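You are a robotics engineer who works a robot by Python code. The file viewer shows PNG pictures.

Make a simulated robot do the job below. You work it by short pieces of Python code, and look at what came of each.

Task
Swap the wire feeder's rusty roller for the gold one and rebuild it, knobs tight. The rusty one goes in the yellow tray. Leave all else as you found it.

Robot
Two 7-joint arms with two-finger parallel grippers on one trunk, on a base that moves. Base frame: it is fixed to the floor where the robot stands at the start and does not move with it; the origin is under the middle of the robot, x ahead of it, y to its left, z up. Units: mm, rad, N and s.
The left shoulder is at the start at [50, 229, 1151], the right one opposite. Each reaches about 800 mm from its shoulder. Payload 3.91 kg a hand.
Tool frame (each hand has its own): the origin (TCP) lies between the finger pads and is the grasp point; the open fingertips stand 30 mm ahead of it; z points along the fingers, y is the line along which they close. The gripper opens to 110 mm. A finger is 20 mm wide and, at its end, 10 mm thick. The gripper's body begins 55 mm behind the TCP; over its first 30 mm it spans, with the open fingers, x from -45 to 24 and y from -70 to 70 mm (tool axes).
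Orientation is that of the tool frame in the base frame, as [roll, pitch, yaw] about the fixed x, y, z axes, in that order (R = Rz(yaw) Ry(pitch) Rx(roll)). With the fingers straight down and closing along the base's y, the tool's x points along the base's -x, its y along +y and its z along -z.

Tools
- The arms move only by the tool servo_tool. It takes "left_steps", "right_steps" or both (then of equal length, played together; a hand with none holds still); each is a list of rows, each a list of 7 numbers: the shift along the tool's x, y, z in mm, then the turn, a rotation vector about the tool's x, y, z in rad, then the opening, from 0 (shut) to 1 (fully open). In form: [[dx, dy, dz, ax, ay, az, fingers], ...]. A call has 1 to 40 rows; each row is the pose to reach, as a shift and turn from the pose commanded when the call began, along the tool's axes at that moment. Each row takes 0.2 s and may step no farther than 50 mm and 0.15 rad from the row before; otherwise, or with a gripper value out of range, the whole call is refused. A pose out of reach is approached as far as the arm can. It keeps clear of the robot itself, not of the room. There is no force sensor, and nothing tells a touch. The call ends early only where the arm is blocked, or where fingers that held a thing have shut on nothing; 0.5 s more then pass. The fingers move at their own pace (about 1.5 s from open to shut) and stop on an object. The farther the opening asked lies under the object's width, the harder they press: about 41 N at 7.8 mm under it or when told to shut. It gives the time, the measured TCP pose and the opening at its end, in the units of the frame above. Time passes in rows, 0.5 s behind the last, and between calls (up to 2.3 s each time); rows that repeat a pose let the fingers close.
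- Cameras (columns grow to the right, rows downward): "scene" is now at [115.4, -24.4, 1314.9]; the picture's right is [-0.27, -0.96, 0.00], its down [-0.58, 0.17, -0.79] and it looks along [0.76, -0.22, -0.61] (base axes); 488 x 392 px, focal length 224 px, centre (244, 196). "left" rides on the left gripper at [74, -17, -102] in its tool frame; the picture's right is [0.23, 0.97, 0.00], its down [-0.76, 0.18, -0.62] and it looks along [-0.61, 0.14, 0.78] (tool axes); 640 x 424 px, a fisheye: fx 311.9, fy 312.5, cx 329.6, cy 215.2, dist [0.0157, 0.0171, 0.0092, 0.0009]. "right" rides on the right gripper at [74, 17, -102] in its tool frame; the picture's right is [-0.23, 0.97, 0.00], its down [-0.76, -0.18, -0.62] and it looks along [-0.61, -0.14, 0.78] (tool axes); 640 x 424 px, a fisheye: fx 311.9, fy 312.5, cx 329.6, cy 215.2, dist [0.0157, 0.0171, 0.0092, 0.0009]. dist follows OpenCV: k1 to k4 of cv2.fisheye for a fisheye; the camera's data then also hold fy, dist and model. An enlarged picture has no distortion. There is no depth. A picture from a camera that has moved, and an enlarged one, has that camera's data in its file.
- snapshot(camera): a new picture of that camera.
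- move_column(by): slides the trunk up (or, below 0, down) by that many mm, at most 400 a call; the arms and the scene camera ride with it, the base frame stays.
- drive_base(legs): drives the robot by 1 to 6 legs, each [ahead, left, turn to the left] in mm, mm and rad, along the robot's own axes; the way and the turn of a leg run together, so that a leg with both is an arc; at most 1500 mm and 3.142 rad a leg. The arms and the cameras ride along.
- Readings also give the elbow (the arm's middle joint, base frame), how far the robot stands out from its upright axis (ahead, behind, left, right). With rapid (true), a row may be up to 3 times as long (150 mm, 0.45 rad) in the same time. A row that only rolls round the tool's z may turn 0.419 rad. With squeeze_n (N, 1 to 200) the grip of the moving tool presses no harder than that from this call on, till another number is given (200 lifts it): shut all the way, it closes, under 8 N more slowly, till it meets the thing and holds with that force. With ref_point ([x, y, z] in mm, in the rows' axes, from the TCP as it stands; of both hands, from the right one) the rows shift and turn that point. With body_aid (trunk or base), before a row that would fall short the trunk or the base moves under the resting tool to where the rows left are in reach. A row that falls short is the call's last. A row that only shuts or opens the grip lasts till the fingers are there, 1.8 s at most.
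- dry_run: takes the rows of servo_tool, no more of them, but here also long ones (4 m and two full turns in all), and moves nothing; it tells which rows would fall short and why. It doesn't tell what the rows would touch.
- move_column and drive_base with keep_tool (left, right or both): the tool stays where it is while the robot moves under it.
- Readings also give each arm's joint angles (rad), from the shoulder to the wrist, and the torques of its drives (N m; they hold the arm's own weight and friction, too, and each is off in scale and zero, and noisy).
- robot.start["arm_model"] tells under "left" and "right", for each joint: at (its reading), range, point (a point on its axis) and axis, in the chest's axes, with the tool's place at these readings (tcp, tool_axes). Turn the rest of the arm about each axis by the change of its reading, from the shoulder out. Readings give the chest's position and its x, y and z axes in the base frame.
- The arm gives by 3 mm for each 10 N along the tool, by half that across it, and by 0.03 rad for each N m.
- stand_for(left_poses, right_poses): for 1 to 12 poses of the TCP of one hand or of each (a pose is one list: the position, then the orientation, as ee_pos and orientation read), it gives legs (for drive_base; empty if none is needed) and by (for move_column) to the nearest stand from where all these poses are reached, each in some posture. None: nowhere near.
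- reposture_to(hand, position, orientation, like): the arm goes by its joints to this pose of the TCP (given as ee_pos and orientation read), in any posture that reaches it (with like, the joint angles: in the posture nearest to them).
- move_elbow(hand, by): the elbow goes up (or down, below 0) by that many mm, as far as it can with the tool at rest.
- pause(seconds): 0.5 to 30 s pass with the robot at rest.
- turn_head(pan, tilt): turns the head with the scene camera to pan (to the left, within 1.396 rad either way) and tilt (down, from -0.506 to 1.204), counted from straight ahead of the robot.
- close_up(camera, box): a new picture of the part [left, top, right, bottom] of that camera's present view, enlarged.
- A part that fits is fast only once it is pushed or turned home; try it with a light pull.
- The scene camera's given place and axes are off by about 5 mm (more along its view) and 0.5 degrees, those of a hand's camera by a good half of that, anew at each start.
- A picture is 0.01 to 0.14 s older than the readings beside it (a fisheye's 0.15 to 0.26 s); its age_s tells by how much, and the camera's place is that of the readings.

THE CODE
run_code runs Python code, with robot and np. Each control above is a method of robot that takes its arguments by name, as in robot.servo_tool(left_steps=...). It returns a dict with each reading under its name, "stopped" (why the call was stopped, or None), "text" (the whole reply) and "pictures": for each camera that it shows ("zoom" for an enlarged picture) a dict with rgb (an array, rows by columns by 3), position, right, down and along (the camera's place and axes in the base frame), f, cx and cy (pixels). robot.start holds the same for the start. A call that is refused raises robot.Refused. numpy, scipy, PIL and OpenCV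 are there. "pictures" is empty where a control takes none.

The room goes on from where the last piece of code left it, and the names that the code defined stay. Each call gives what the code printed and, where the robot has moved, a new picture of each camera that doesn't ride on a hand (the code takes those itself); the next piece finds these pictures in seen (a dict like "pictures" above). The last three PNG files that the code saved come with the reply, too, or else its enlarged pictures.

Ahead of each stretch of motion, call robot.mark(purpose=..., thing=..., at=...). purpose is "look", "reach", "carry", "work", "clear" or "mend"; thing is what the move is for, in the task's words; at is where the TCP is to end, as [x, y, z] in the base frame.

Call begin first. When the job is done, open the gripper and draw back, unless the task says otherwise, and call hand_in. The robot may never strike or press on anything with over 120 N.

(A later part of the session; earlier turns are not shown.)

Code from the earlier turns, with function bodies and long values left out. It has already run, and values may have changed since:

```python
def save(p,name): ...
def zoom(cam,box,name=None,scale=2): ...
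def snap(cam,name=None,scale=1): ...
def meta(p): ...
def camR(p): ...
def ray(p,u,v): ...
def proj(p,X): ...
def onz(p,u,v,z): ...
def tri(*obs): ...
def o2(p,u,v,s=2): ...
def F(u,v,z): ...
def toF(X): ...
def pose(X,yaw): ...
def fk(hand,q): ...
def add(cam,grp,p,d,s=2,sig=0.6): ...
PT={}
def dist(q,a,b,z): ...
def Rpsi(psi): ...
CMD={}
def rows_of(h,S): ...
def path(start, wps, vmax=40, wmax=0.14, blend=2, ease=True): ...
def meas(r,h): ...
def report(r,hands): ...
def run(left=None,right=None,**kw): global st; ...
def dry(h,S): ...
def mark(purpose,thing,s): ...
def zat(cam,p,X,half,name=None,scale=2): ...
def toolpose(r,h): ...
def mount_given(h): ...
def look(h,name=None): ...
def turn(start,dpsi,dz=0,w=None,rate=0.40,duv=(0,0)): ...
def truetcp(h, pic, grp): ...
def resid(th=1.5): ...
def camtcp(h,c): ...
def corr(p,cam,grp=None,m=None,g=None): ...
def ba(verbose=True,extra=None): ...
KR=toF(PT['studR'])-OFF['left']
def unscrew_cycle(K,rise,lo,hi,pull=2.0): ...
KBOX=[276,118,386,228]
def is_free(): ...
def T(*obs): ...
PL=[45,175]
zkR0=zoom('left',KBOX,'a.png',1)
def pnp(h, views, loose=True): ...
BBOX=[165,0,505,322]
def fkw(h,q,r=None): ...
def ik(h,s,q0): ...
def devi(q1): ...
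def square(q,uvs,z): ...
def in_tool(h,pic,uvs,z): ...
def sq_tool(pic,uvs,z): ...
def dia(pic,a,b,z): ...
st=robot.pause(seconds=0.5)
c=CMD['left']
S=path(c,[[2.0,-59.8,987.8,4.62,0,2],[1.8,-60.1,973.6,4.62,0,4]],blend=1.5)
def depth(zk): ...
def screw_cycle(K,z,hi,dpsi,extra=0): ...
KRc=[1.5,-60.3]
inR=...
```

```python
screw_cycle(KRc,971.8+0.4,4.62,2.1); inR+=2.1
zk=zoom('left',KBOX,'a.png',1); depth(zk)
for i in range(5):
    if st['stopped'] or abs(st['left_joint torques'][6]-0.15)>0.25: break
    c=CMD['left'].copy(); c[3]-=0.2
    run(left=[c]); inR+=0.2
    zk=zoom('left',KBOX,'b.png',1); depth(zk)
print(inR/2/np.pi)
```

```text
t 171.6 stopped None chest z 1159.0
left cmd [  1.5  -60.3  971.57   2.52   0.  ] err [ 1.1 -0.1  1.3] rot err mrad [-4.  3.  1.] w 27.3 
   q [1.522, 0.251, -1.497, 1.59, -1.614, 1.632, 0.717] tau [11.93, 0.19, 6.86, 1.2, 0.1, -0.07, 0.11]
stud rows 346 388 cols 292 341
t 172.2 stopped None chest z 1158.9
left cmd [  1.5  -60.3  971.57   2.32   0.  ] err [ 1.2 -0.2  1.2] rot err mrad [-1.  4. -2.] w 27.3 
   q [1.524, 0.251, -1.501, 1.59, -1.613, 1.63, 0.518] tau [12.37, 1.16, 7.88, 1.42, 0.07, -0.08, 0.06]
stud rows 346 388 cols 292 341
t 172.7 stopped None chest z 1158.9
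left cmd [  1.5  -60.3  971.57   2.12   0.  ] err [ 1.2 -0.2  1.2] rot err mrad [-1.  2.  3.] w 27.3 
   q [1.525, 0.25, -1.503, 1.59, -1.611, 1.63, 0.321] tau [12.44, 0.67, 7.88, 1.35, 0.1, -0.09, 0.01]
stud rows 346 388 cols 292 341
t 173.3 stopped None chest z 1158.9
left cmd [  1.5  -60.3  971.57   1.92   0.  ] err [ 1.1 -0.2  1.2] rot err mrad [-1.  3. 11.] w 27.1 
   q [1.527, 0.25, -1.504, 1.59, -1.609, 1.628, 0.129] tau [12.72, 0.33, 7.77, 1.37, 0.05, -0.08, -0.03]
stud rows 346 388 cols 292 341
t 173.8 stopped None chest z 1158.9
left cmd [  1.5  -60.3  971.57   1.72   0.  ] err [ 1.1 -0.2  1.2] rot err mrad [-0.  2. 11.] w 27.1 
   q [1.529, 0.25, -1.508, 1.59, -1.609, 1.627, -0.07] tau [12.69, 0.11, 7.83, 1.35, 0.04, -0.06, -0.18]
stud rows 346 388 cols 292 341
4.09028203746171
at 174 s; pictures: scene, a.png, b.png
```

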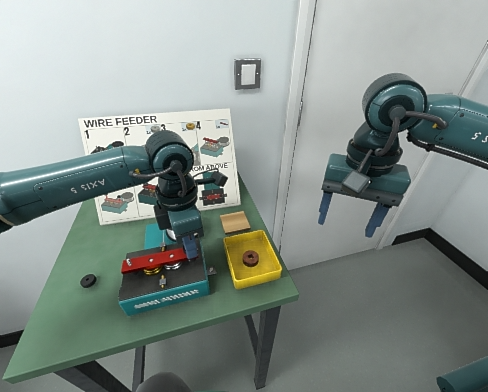

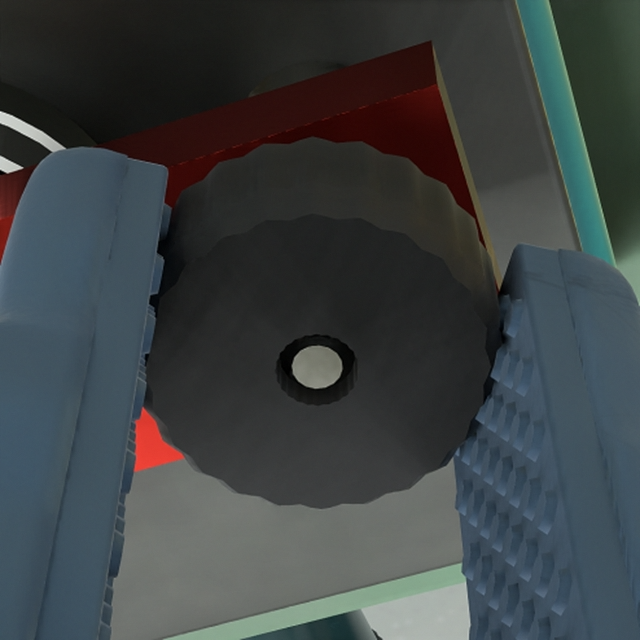

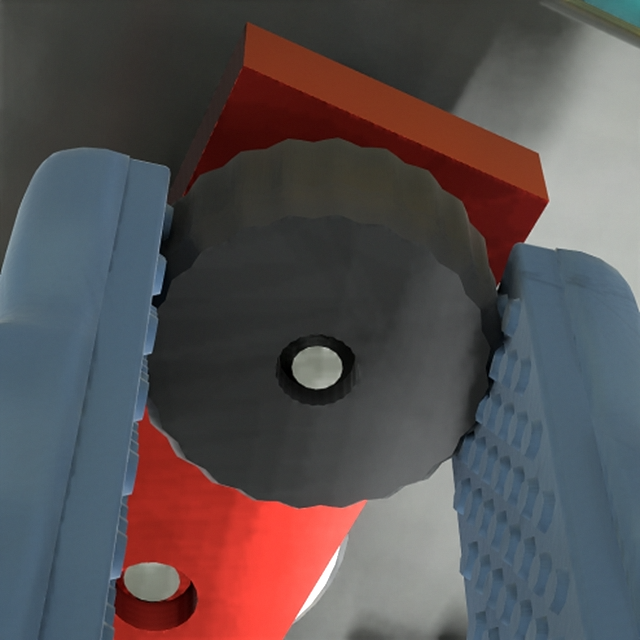

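```python
for i in range(2):
    c=CMD['left'].copy(); c[3]-=0.17
    run(left=[c]); inR+=0.17
    zk=zoom('left',KBOX,'ab'[i]+'.png',1); depth(zk)
    if st['stopped'] or abs(st['left_joint torques'][6]-0.13)>0.6: break
```

```text
t 174.5 stopped None chest z 1158.9
left cmd [  1.5  -60.3  971.57   1.55   0.  ] err [ 1.1 -0.2  1.2] rot err mrad [ 2.  2. 18.] w 27.2 
   q [1.531, 0.25, -1.51, 1.59, -1.607, 1.627, -0.23] tau [12.91, 0.0, 7.83, 1.45, -0.06, -0.06, -0.3]
stud rows 346 388 cols 292 341
t 175.1 stopped None chest z 1158.9
left cmd [  1.5  -60.3  971.57   1.38   0.  ] err [ 1.  -0.3  1.2] rot err mrad [ 4.  1. 15.] w 27.6 
   q [1.531, 0.25, -1.511, 1.59, -1.607, 1.625, -0.405] tau [12.84, 0.37, 7.8, 1.45, 0.02, -0.09, -0.25]
stud rows 346 388 cols 292 341
at 175 s; pictures: scene, a.png, b.png
```

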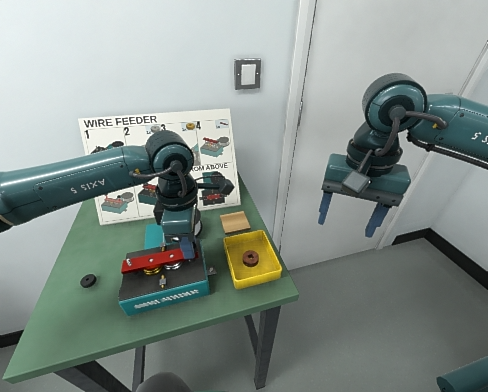

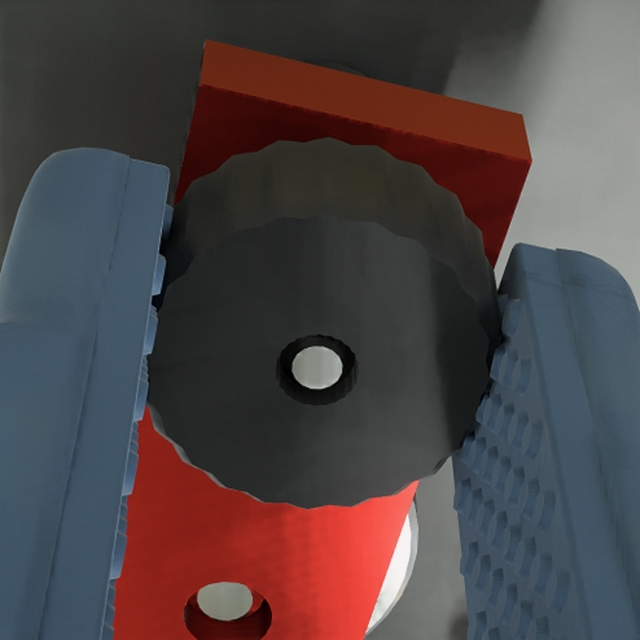

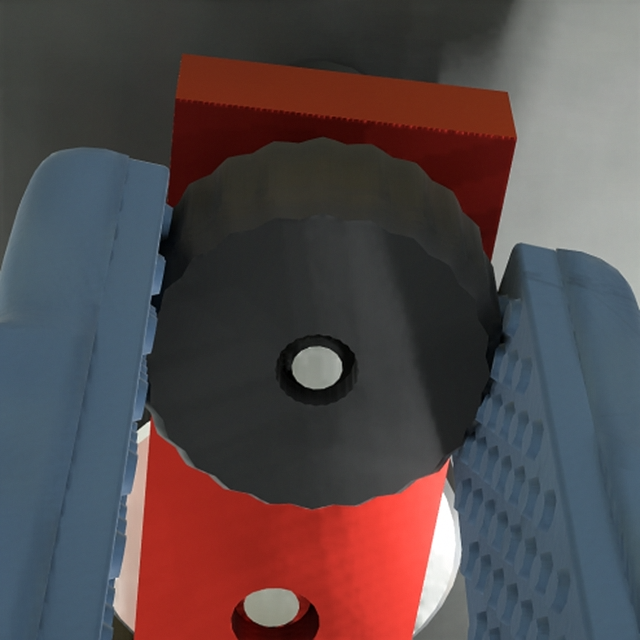

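```python
st=robot.pause(seconds=0.5); report(st,['left'])
zk=zoom('left',KBOX,'a.png',2)
```

```text
t 175.6 stopped None chest z 1158.9
left cmd [  1.5  -60.3  971.57   1.38   0.  ] err [ 1.  -0.3  1.2] rot err mrad [ 0.  2. 10.] w 27.5 
   q [1.531, 0.25, -1.511, 1.59, -1.607, 1.625, -0.408] tau [12.43, -0.04, 8.05, 1.13, 0.12, 0.08, -0.17]
at 176 s; pictures: scene, a.png
```

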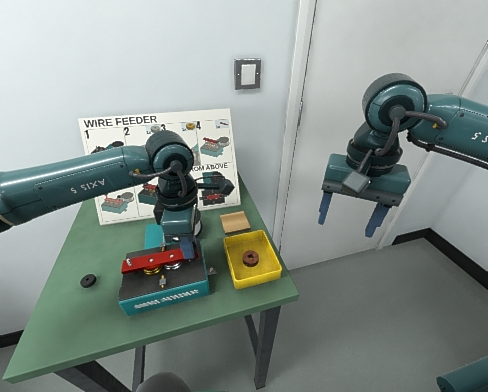

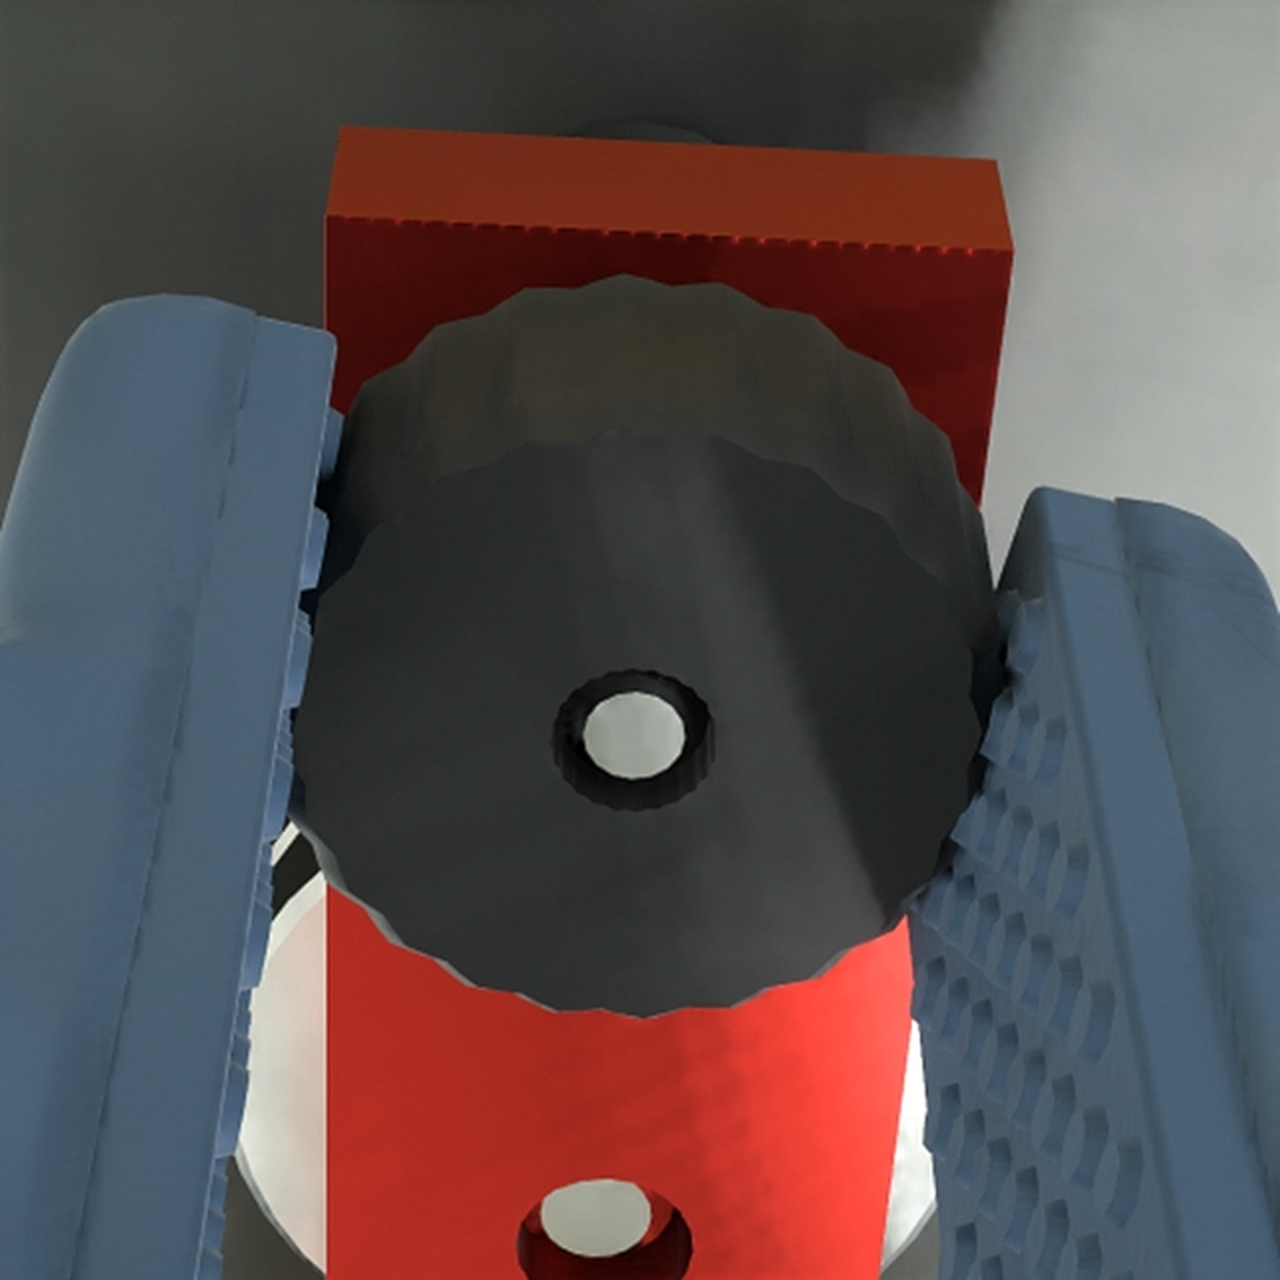

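```python
mark('reach','left knob',PL+[884])
c=CMD['left'].copy(); c[4]=44
S=[c]+path(c,[[c[0],c[1],995,c[3]+0.05,44,16],[c[0]+4,c[1]+22,1010,c[3]+0.2,44,30],[PL[0]-4,PL[1]-28,1000,2.65,44,38],PL+[910,np.pi,44,35],PL+[884.0,np.pi,44,10]],blend=1.5)
run(left=S)
p=look('left'); zk=zoom('left',KBOX,'b.png')
zs=zat('scene',snap('scene'),F(0,0,940),50,'c.png')
```

```text
t 180.1 stopped None chest z 1159.3
left cmd [ 45.   175.   884.     3.14  44.  ] err [ 1.6 -0.3 -0.2] rot err mrad [-6. -2.  1.] w 44.1 
   q [1.356, 0.822, -1.541, 1.649, -1.724, 1.45, 0.836] tau [11.83, 3.42, 7.87, 1.81, 0.04, -0.04, 0.15]
camtcp left [ 45.98 174.38 884.18] minus cmd [ 0.98 -0.62  0.18] rot [-5.4 -2.9  1.9]
at 180 s; pictures: scene, b.png, c.png
```

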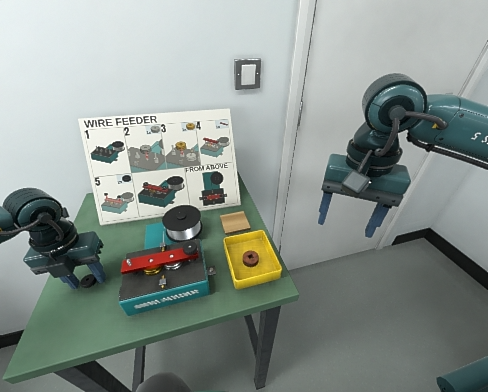

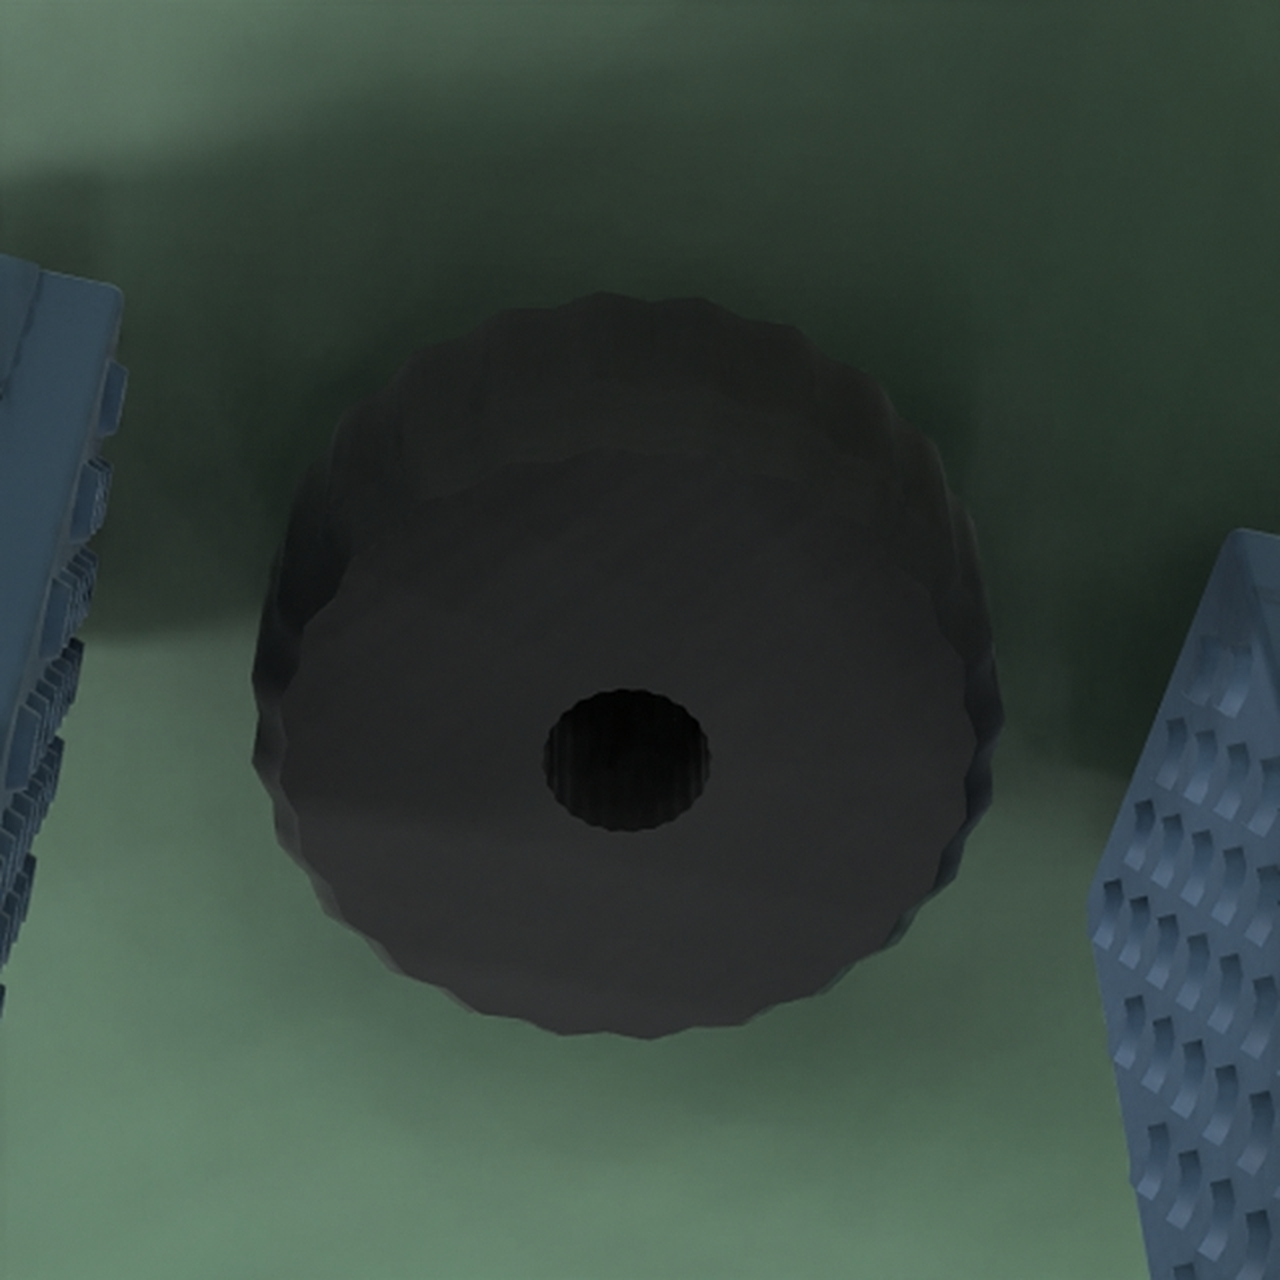

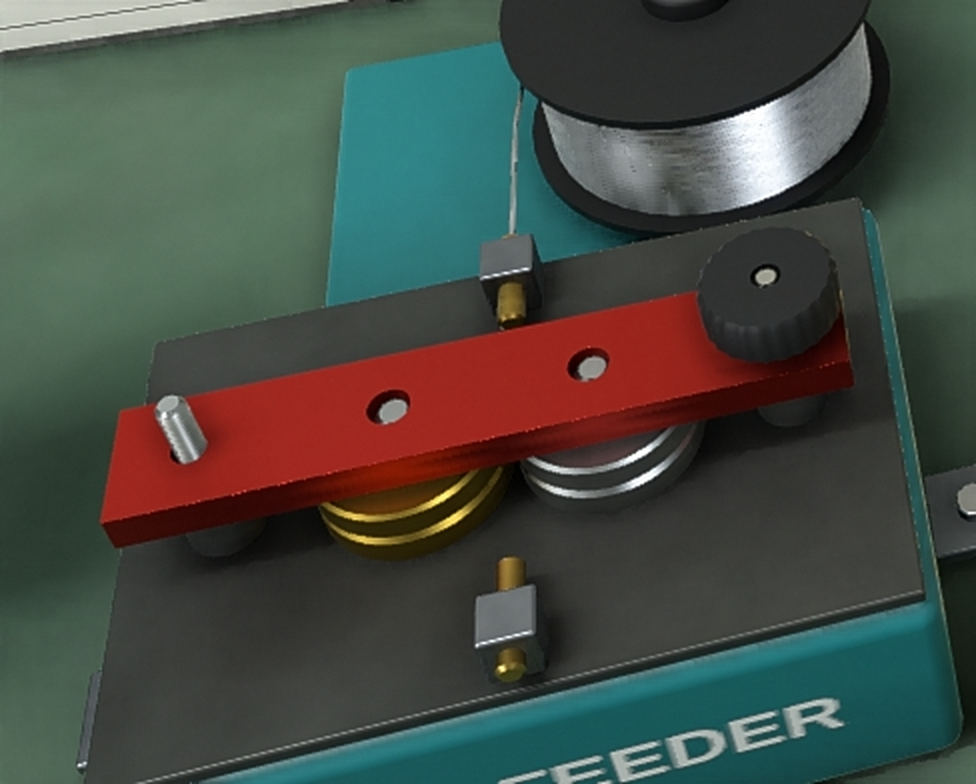

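```python
KLc=[1.4,59.6]
mark('carry','left knob',KLc+[976])
c=CMD['left'].copy(); c[4]=0
S=[c]+path(c,[PL+[906,np.pi+0.05,0,14],[PL[0]-8,PL[1]-22,1002,3.85,0,35],[KLc[0]+6,KLc[1]+14,1006,4.6,0,30],KLc+[997,4.8,0,14],KLc+[989,4.8,0,4]],blend=1.5)
run(left=S)
L13=look('left'); zk13=zoom('left',KBOX,'b.png'); zl13=zoom('left',BBOX,'a.png')
```

```text
t 184.2 stopped None chest z 1158.9
left cmd [  1.4  59.6 989.    4.8   0. ] err [ 0.7 -0.1  1.2] rot err mrad [ 0. -1.  2.] w 27.1 
   q [1.546, 0.613, -1.477, 1.813, -1.573, 1.653, 2.862] tau [11.36, 0.56, 7.91, 0.87, 0.05, -0.06, 0.12]
camtcp left [  2.18  58.59 989.72] minus cmd [ 0.78 -1.01  0.72] rot [-0.5  0.8  0.7]
at 184 s; pictures: scene, b.png, a.png
```

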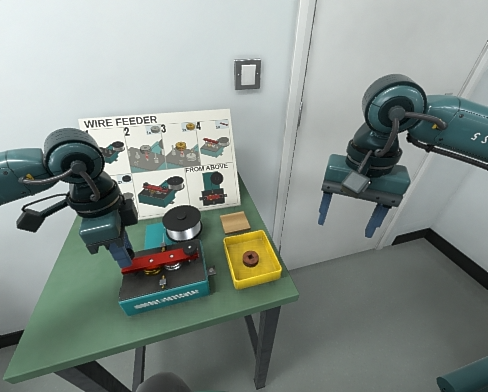

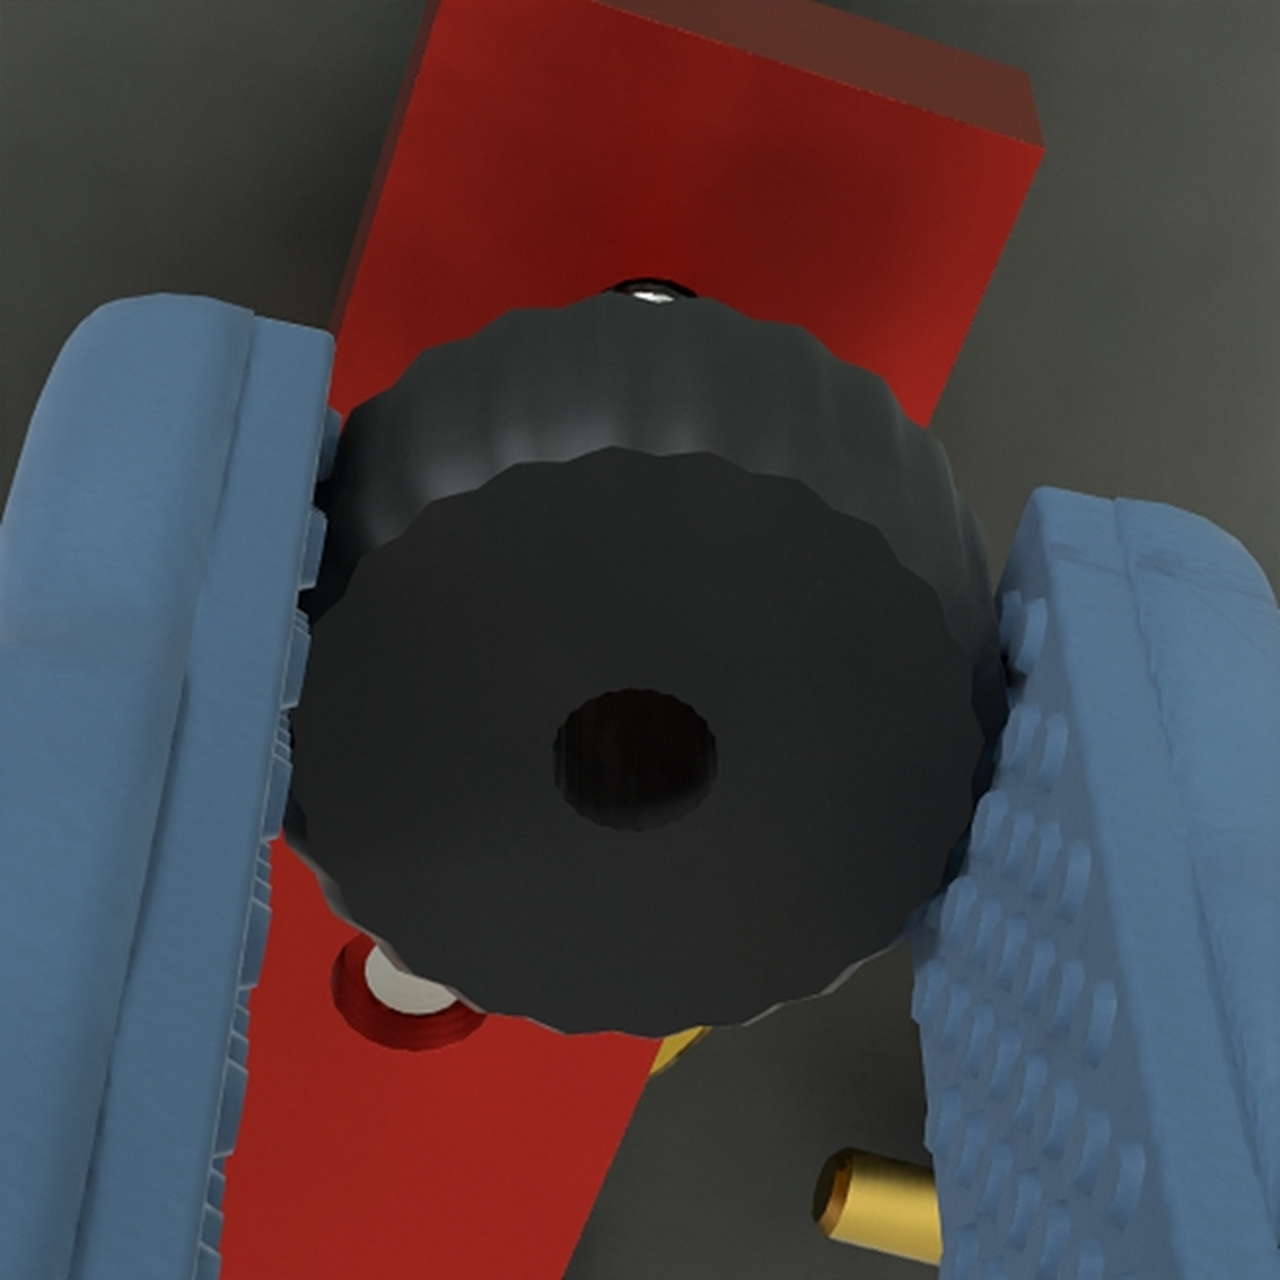

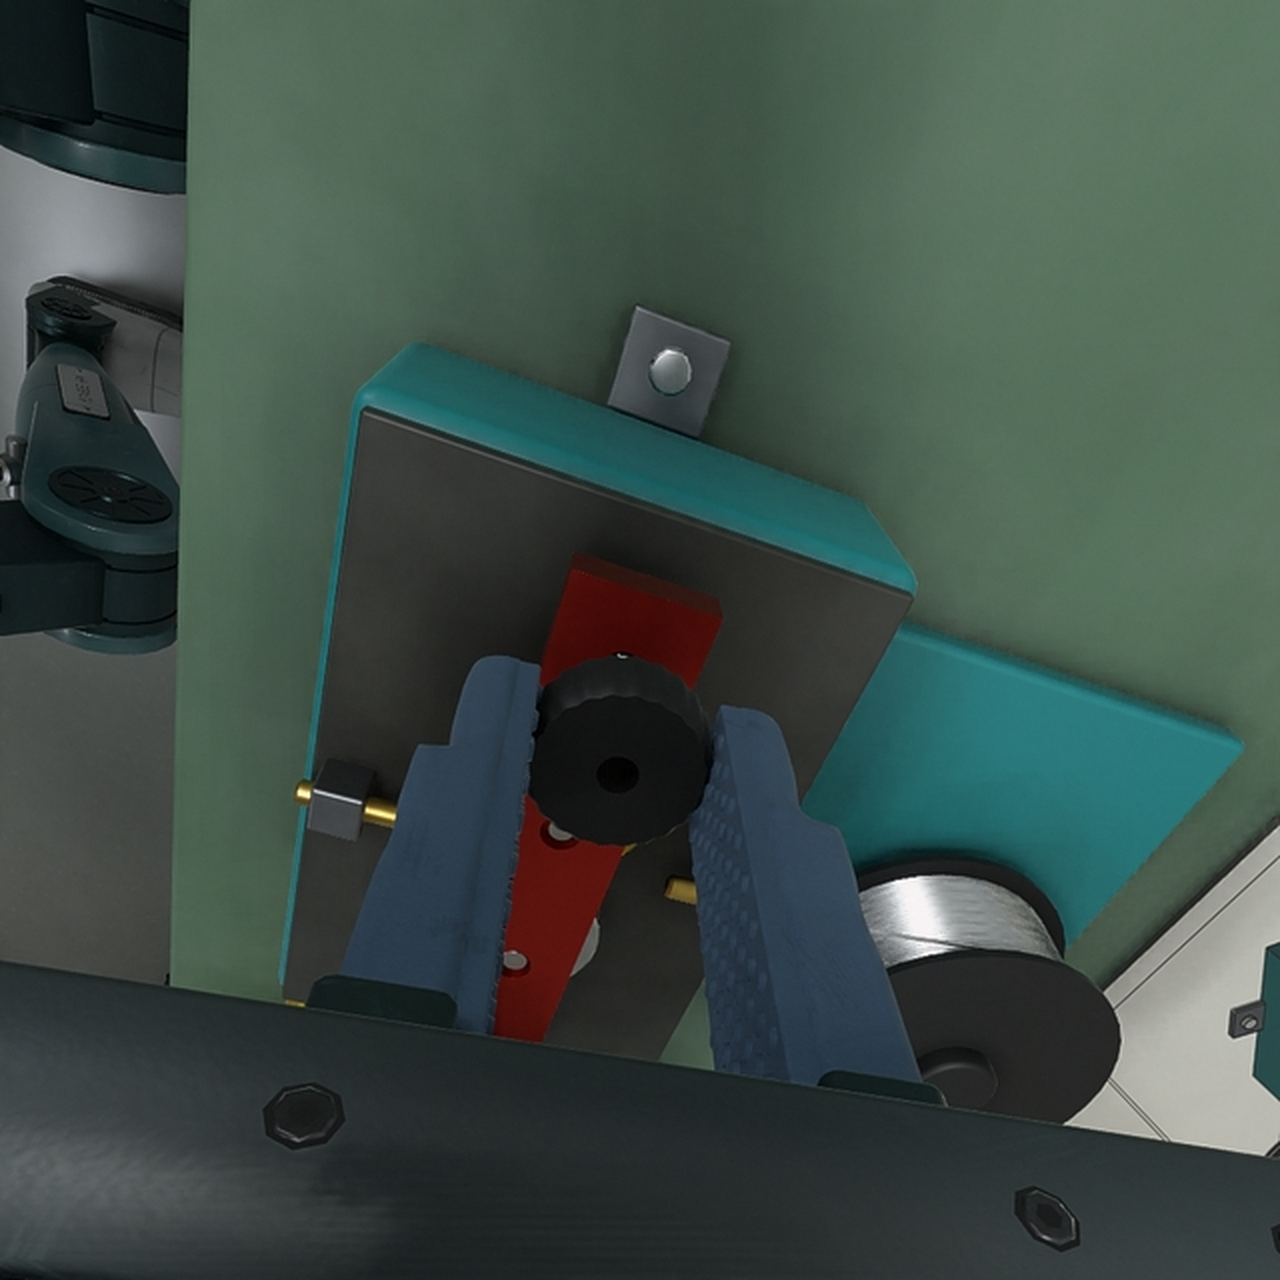

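```python
g13=pnp('left',[(zl13,dict(pinR=(514,959),pFL=(363,411),pBL=(912,600),boltL=(671,371))),(zk13,dict(pinL=(417,973)))],loose=False)
t,R=camtcp('left',corr(zl13,'left',m=np.zeros(6),g=g13))
for z in (16,16.7,17.4):
    k=in_tool('left',zk13,[(635,760)],z)[0]; print(k,toF(t+R@(k+[0,0,15]))-toF(PT['studL']))
```

```text
pnp left tcp [  1.69  58.82 990.62] minus cmd [ 0.29 -0.78  1.62] tip [  1.67  58.8  965.62] rot [-0.8  0.5  2.5] max res 1.43
[ 0.279  0.027 16.   ] [-0.298 -0.167  4.819]
[-0.159  0.13  16.7  ] [-0.157 -0.594  4.12 ]
[-0.597  0.233 17.4  ] [-0.015 -1.021  3.42 ]
at 184 s; pictures: none, as the robot has not moved
```

```python
c=CMD['left']
S=path(c,[[1.5,60.0,986.8,4.8,0,2],[1.3,59.8,972.6,4.8,0,4]],blend=1.5)
run(left=S)
p=look('left'); zk=zoom('left',KBOX,'a.png',1); depth(zk)
if camtcp('left',p)[0][2]<979:
    mark('work','left knob',KLc+[972])
    run(left=turn(CMD['left'],-5.65,-0.5,duv=(-0.2,-0.5))); inL=5.65
    look('left'); zk=zoom('left',KBOX,'b.png',1); depth(zk)
```

```text
t 185.8 stopped None chest z 1159.0
left cmd [  1.3  59.8 972.6   4.8   0. ] err [ 2.1 -0.1  2.2] rot err mrad [-1. -3. -1.] w 27.1 
   q [1.52, 0.614, -1.492, 1.815, -1.6, 1.628, 2.861] tau [9.85, 1.77, 6.66, 1.19, -0.04, -0.26, 0.13]
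camtcp left [  2.42  57.61 975.43] minus cmd [ 1.12 -2.19  2.83] rot [ 1.5 -1.7  0. ]
stud rows 343 370 cols 292 340
t 189.4 stopped None chest z 1160.8
left cmd [  1.1   59.3  972.1   -0.85   0.  ] err [1.3 0.6 3. ] rot err mrad [ 2. -5. -1.] w 27.1 
   q [1.527, 0.613, -1.508, 1.815, -1.6, 1.618, -2.789] tau [9.91, -0.32, 6.77, 1.45, 0.17, -0.41, 0.1]
camtcp left [  2.09  59.24 973.93] minus cmd [ 0.99 -0.06  1.83] rot [ 3.3  0.3 -1.1]
stud rows 343 376 cols 293 341
at 189 s; pictures: scene, a.png, b.png
```

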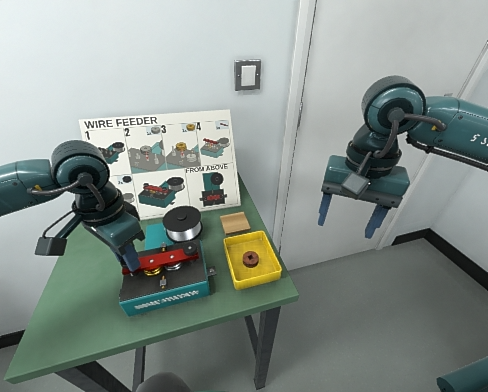

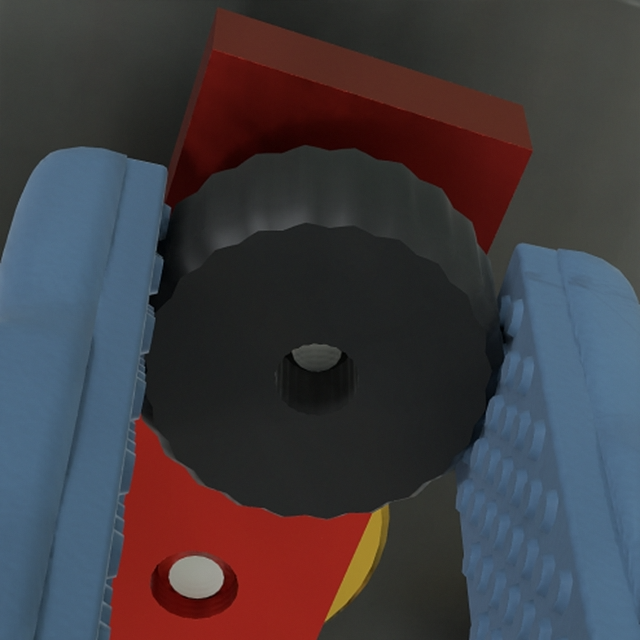

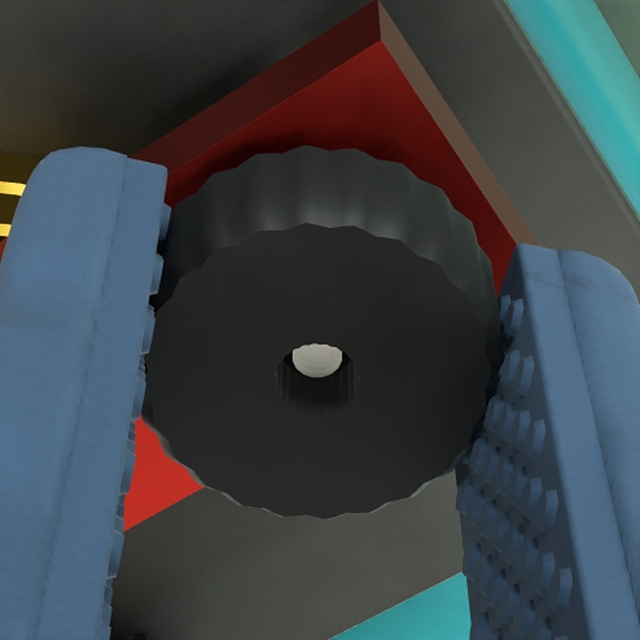

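```python
KLc=[1.1,59.3]; good=True
for i in range(3):
    screw_cycle(KLc,971.0+4.0-inL/(2*np.pi),4.8,5.65); inL+=5.65
    zk=zoom('left',KBOX,'a.png',1); depth(zk)
    if st['stopped'] or abs(st['left_joint torques'][6]-0.13)>0.2: good=False; break
if good:
    c=CMD['left'].copy(); c[4]=39
    S=[c]+turn(c,3.6-c[3],971.2-c[2],rate=0.41); c=S[-1].copy(); c[4]=0
    run(left=S+[c]); zkA=zoom('left',KBOX,'b.png',1)
    S=[]; 
    for d in (.2,.4,.4,.4,.4,.35,.3,.25,.2,.15,.12,.1,.08,.05,.02):
        c=c.copy(); c[3]-=d; c[2]-=d/(2*np.pi); S.append(c); inL+=d
    run(left=S); zkB=zoom('left',KBOX,'c.png',1); depth(zkB)
print(inL)
```

```text
t 197.3 stopped None chest z 1157.8
left cmd [  1.1   59.3  972.9   -0.85   0.  ] err [ 2.2 -1.8  0.8] rot err mrad [-5. -1. -7.] w 27.5 
   q [1.536, 0.616, -1.511, 1.815, -1.59, 1.611, -2.798] tau [10.97, 0.54, 7.72, 1.52, 0.39, 0.11, 0.13]
stud rows 333 372 cols 295 344
t 205.1 stopped None chest z 1158.8
left cmd [  1.1   59.3  972.    -0.85   0.  ] err [ 1.9 -0.6 -0. ] rot err mrad [ 0. -3. -4.] w 27.4 
   q [1.527, 0.613, -1.508, 1.813, -1.599, 1.616, -2.793] tau [11.56, 0.95, 7.27, 1.61, 0.44, 0.27, 0.12]
stud rows 333 375 cols 295 345
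t 212.7 stopped None chest z 1157.3
left cmd [  1.1   59.3  971.1   -0.85   0.  ] err [ 1.7 -0.8  0.2] rot err mrad [ 3. -5.  0.] w 26.7 
   q [1.548, 0.614, -1.532, 1.817, -1.588, 1.6, -2.787] tau [11.12, 0.61, 8.46, 1.75, 0.6, -0.27, 0.13]
stud rows 345 387 cols 295 345
t 216.4 stopped None chest z 1161.3
left cmd [  1.1  59.3 971.2   3.6   0. ] err [2.3 0.5 0.6] rot err mrad [-2.  0.  2.] w 27.7 
   q [1.517, 0.616, -1.504, 1.817, -1.606, 1.613, 1.662] tau [11.82, 1.22, 8.03, 1.13, 0.0, -0.05, 0.12]
t 219.7 stopped None chest z 1154.6
left cmd [  1.1   59.3  970.66   0.18   0.  ] err [1.  0.5 0. ] rot err mrad [ 1. -1. 15.] w 26.9 
   q [1.553, 0.614, -1.529, 1.815, -1.578, 1.607, -1.742] tau [11.43, 0.61, 8.2, 1.59, 0.01, -0.28, -0.24]
stud rows 359 401 cols 290 341
26.019999999999996
at 220 s; pictures: scene, a.png, b.png, c.png
```

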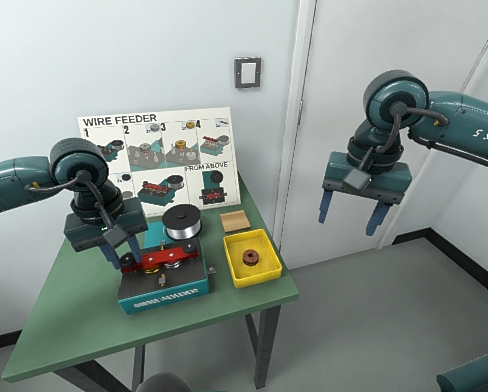

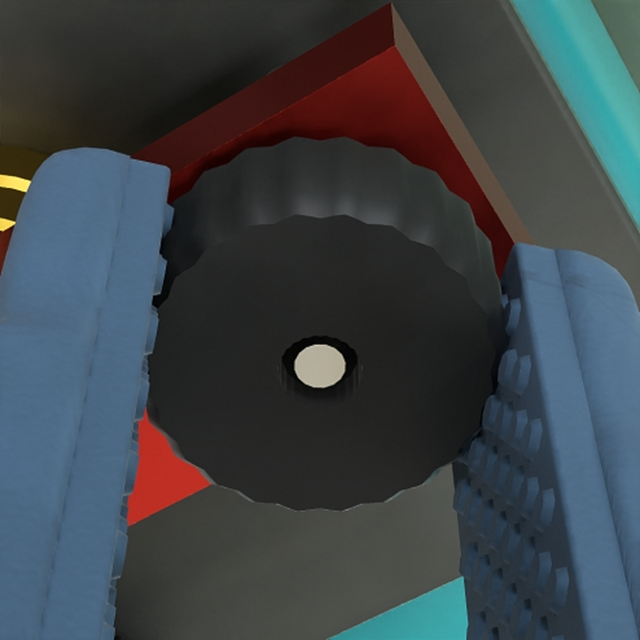

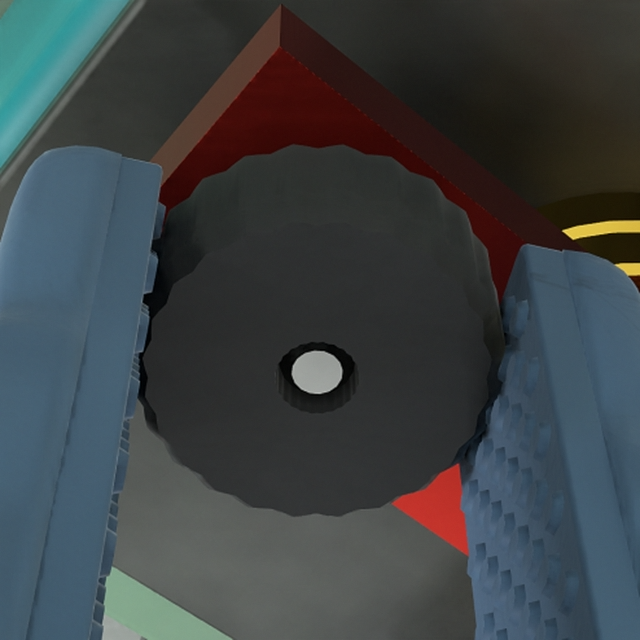

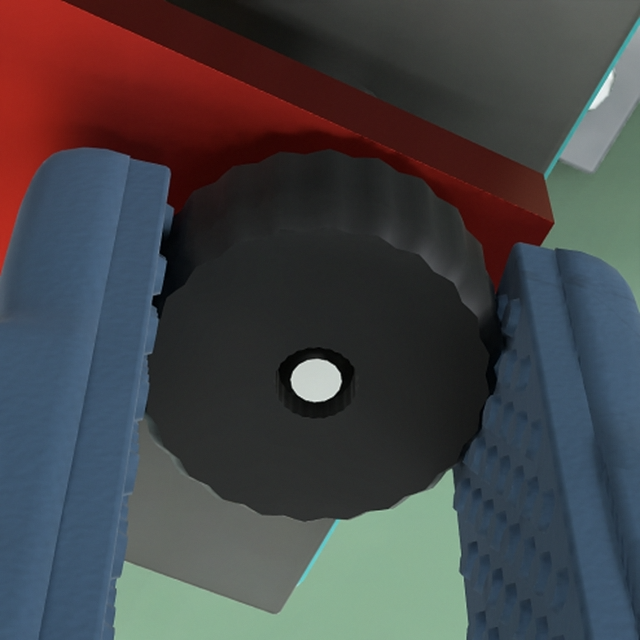

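```python
c=CMD['left'].copy(); S=[]
for d in (.08,.08,.03,.005):
    c=c.copy(); c[3]-=d; S.append(c)
run(left=S); zkC=zoom('left',KBOX,'c.png',1); depth(zkC)
```

```text
t 220.6 stopped None chest z 1154.6
left cmd [  1.1   59.3  970.66  -0.01   0.  ] err [1.2 0.6 0. ] rot err mrad [ 2.  2. 17.] w 27.2 
   q [1.552, 0.614, -1.527, 1.813, -1.578, 1.609, -1.939] tau [11.71, -0.27, 8.32, 1.06, -0.2, -0.24, -0.27]
stud rows 358 400 cols 290 340
at 221 s; pictures: scene, c.png
```

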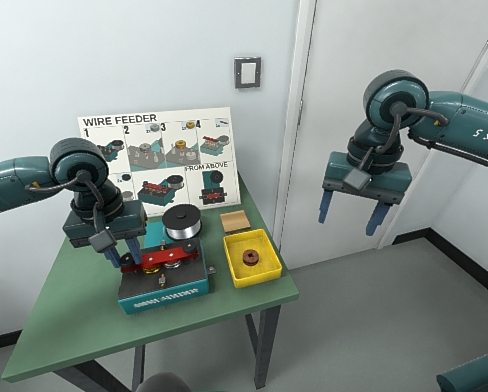

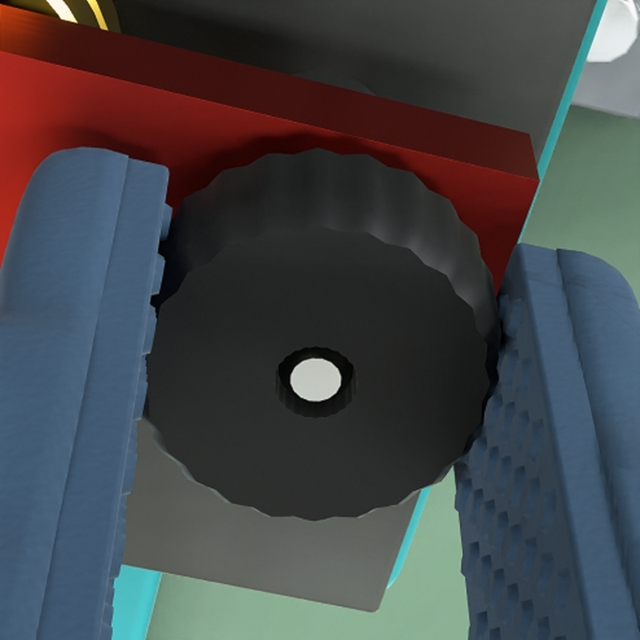

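```python
mark('clear','left knob',[-60,190,1070])
c=CMD['left'].copy(); c[4]=46
run(left=[c]); zkD=zoom('left',KBOX,'c.png',1); depth(zkD)
```

```text
t 221.1 stopped None chest z 1154.6
left cmd [  1.1   59.3  970.66  -0.01  46.  ] err [ 1.2 -0.6  0.5] rot err mrad [ 3.  3. -3.] w 46.0 
   q [1.552, 0.613, -1.525, 1.813, -1.578, 1.609, -1.955] tau [11.88, 1.87, 7.84, 0.91, 0.06, -0.04, 0.12]
stud rows 361 403 cols 307 354
at 221 s; pictures: scene, c.png
```

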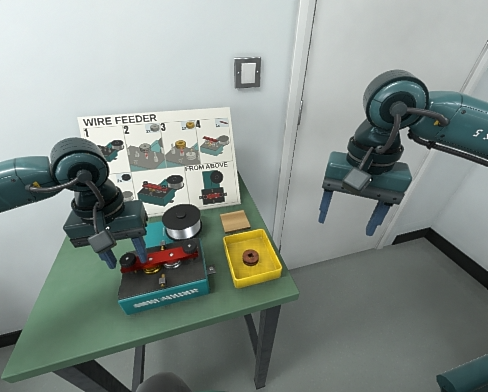

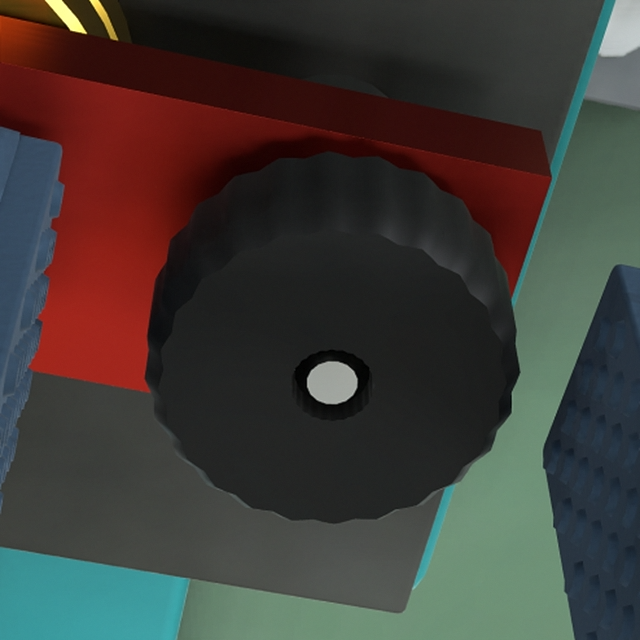

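```python
c=CMD['left'].copy()
run(left=path(c,[[c[0],c[1],1005,c[3],55,20],[-60,190,1070,c[3],110,35]],blend=2))
S9=snap('scene'); zat('scene',S9,F(0,0,930),55,'a.png'); zat('scene',S9,F(40,-190,870),50,'b.png')
p=look('left'); zat('left',p,F(0,0,935),90,'c.png')
```

```text
t 223.4 stopped None chest z 1154.6
left cmd [ -60.    190.   1070.     -0.01  110.  ] err [ 1.7 -0.8 -0.4] rot err mrad [-4. -2. -3.] w 107.6 
   q [1.695, 1.058, -1.351, 2.065, -1.358, 1.824, -2.115] tau [9.27, -0.3, 6.93, 0.25, 0.11, 0.02, 0.2]
camtcp left [ -59.44  188.84 1069.63] minus cmd [ 0.56 -1.16 -0.37] rot [-4.5 -2.6 -4.3]
at 223 s; pictures: scene, a.png, b.png, c.png
```

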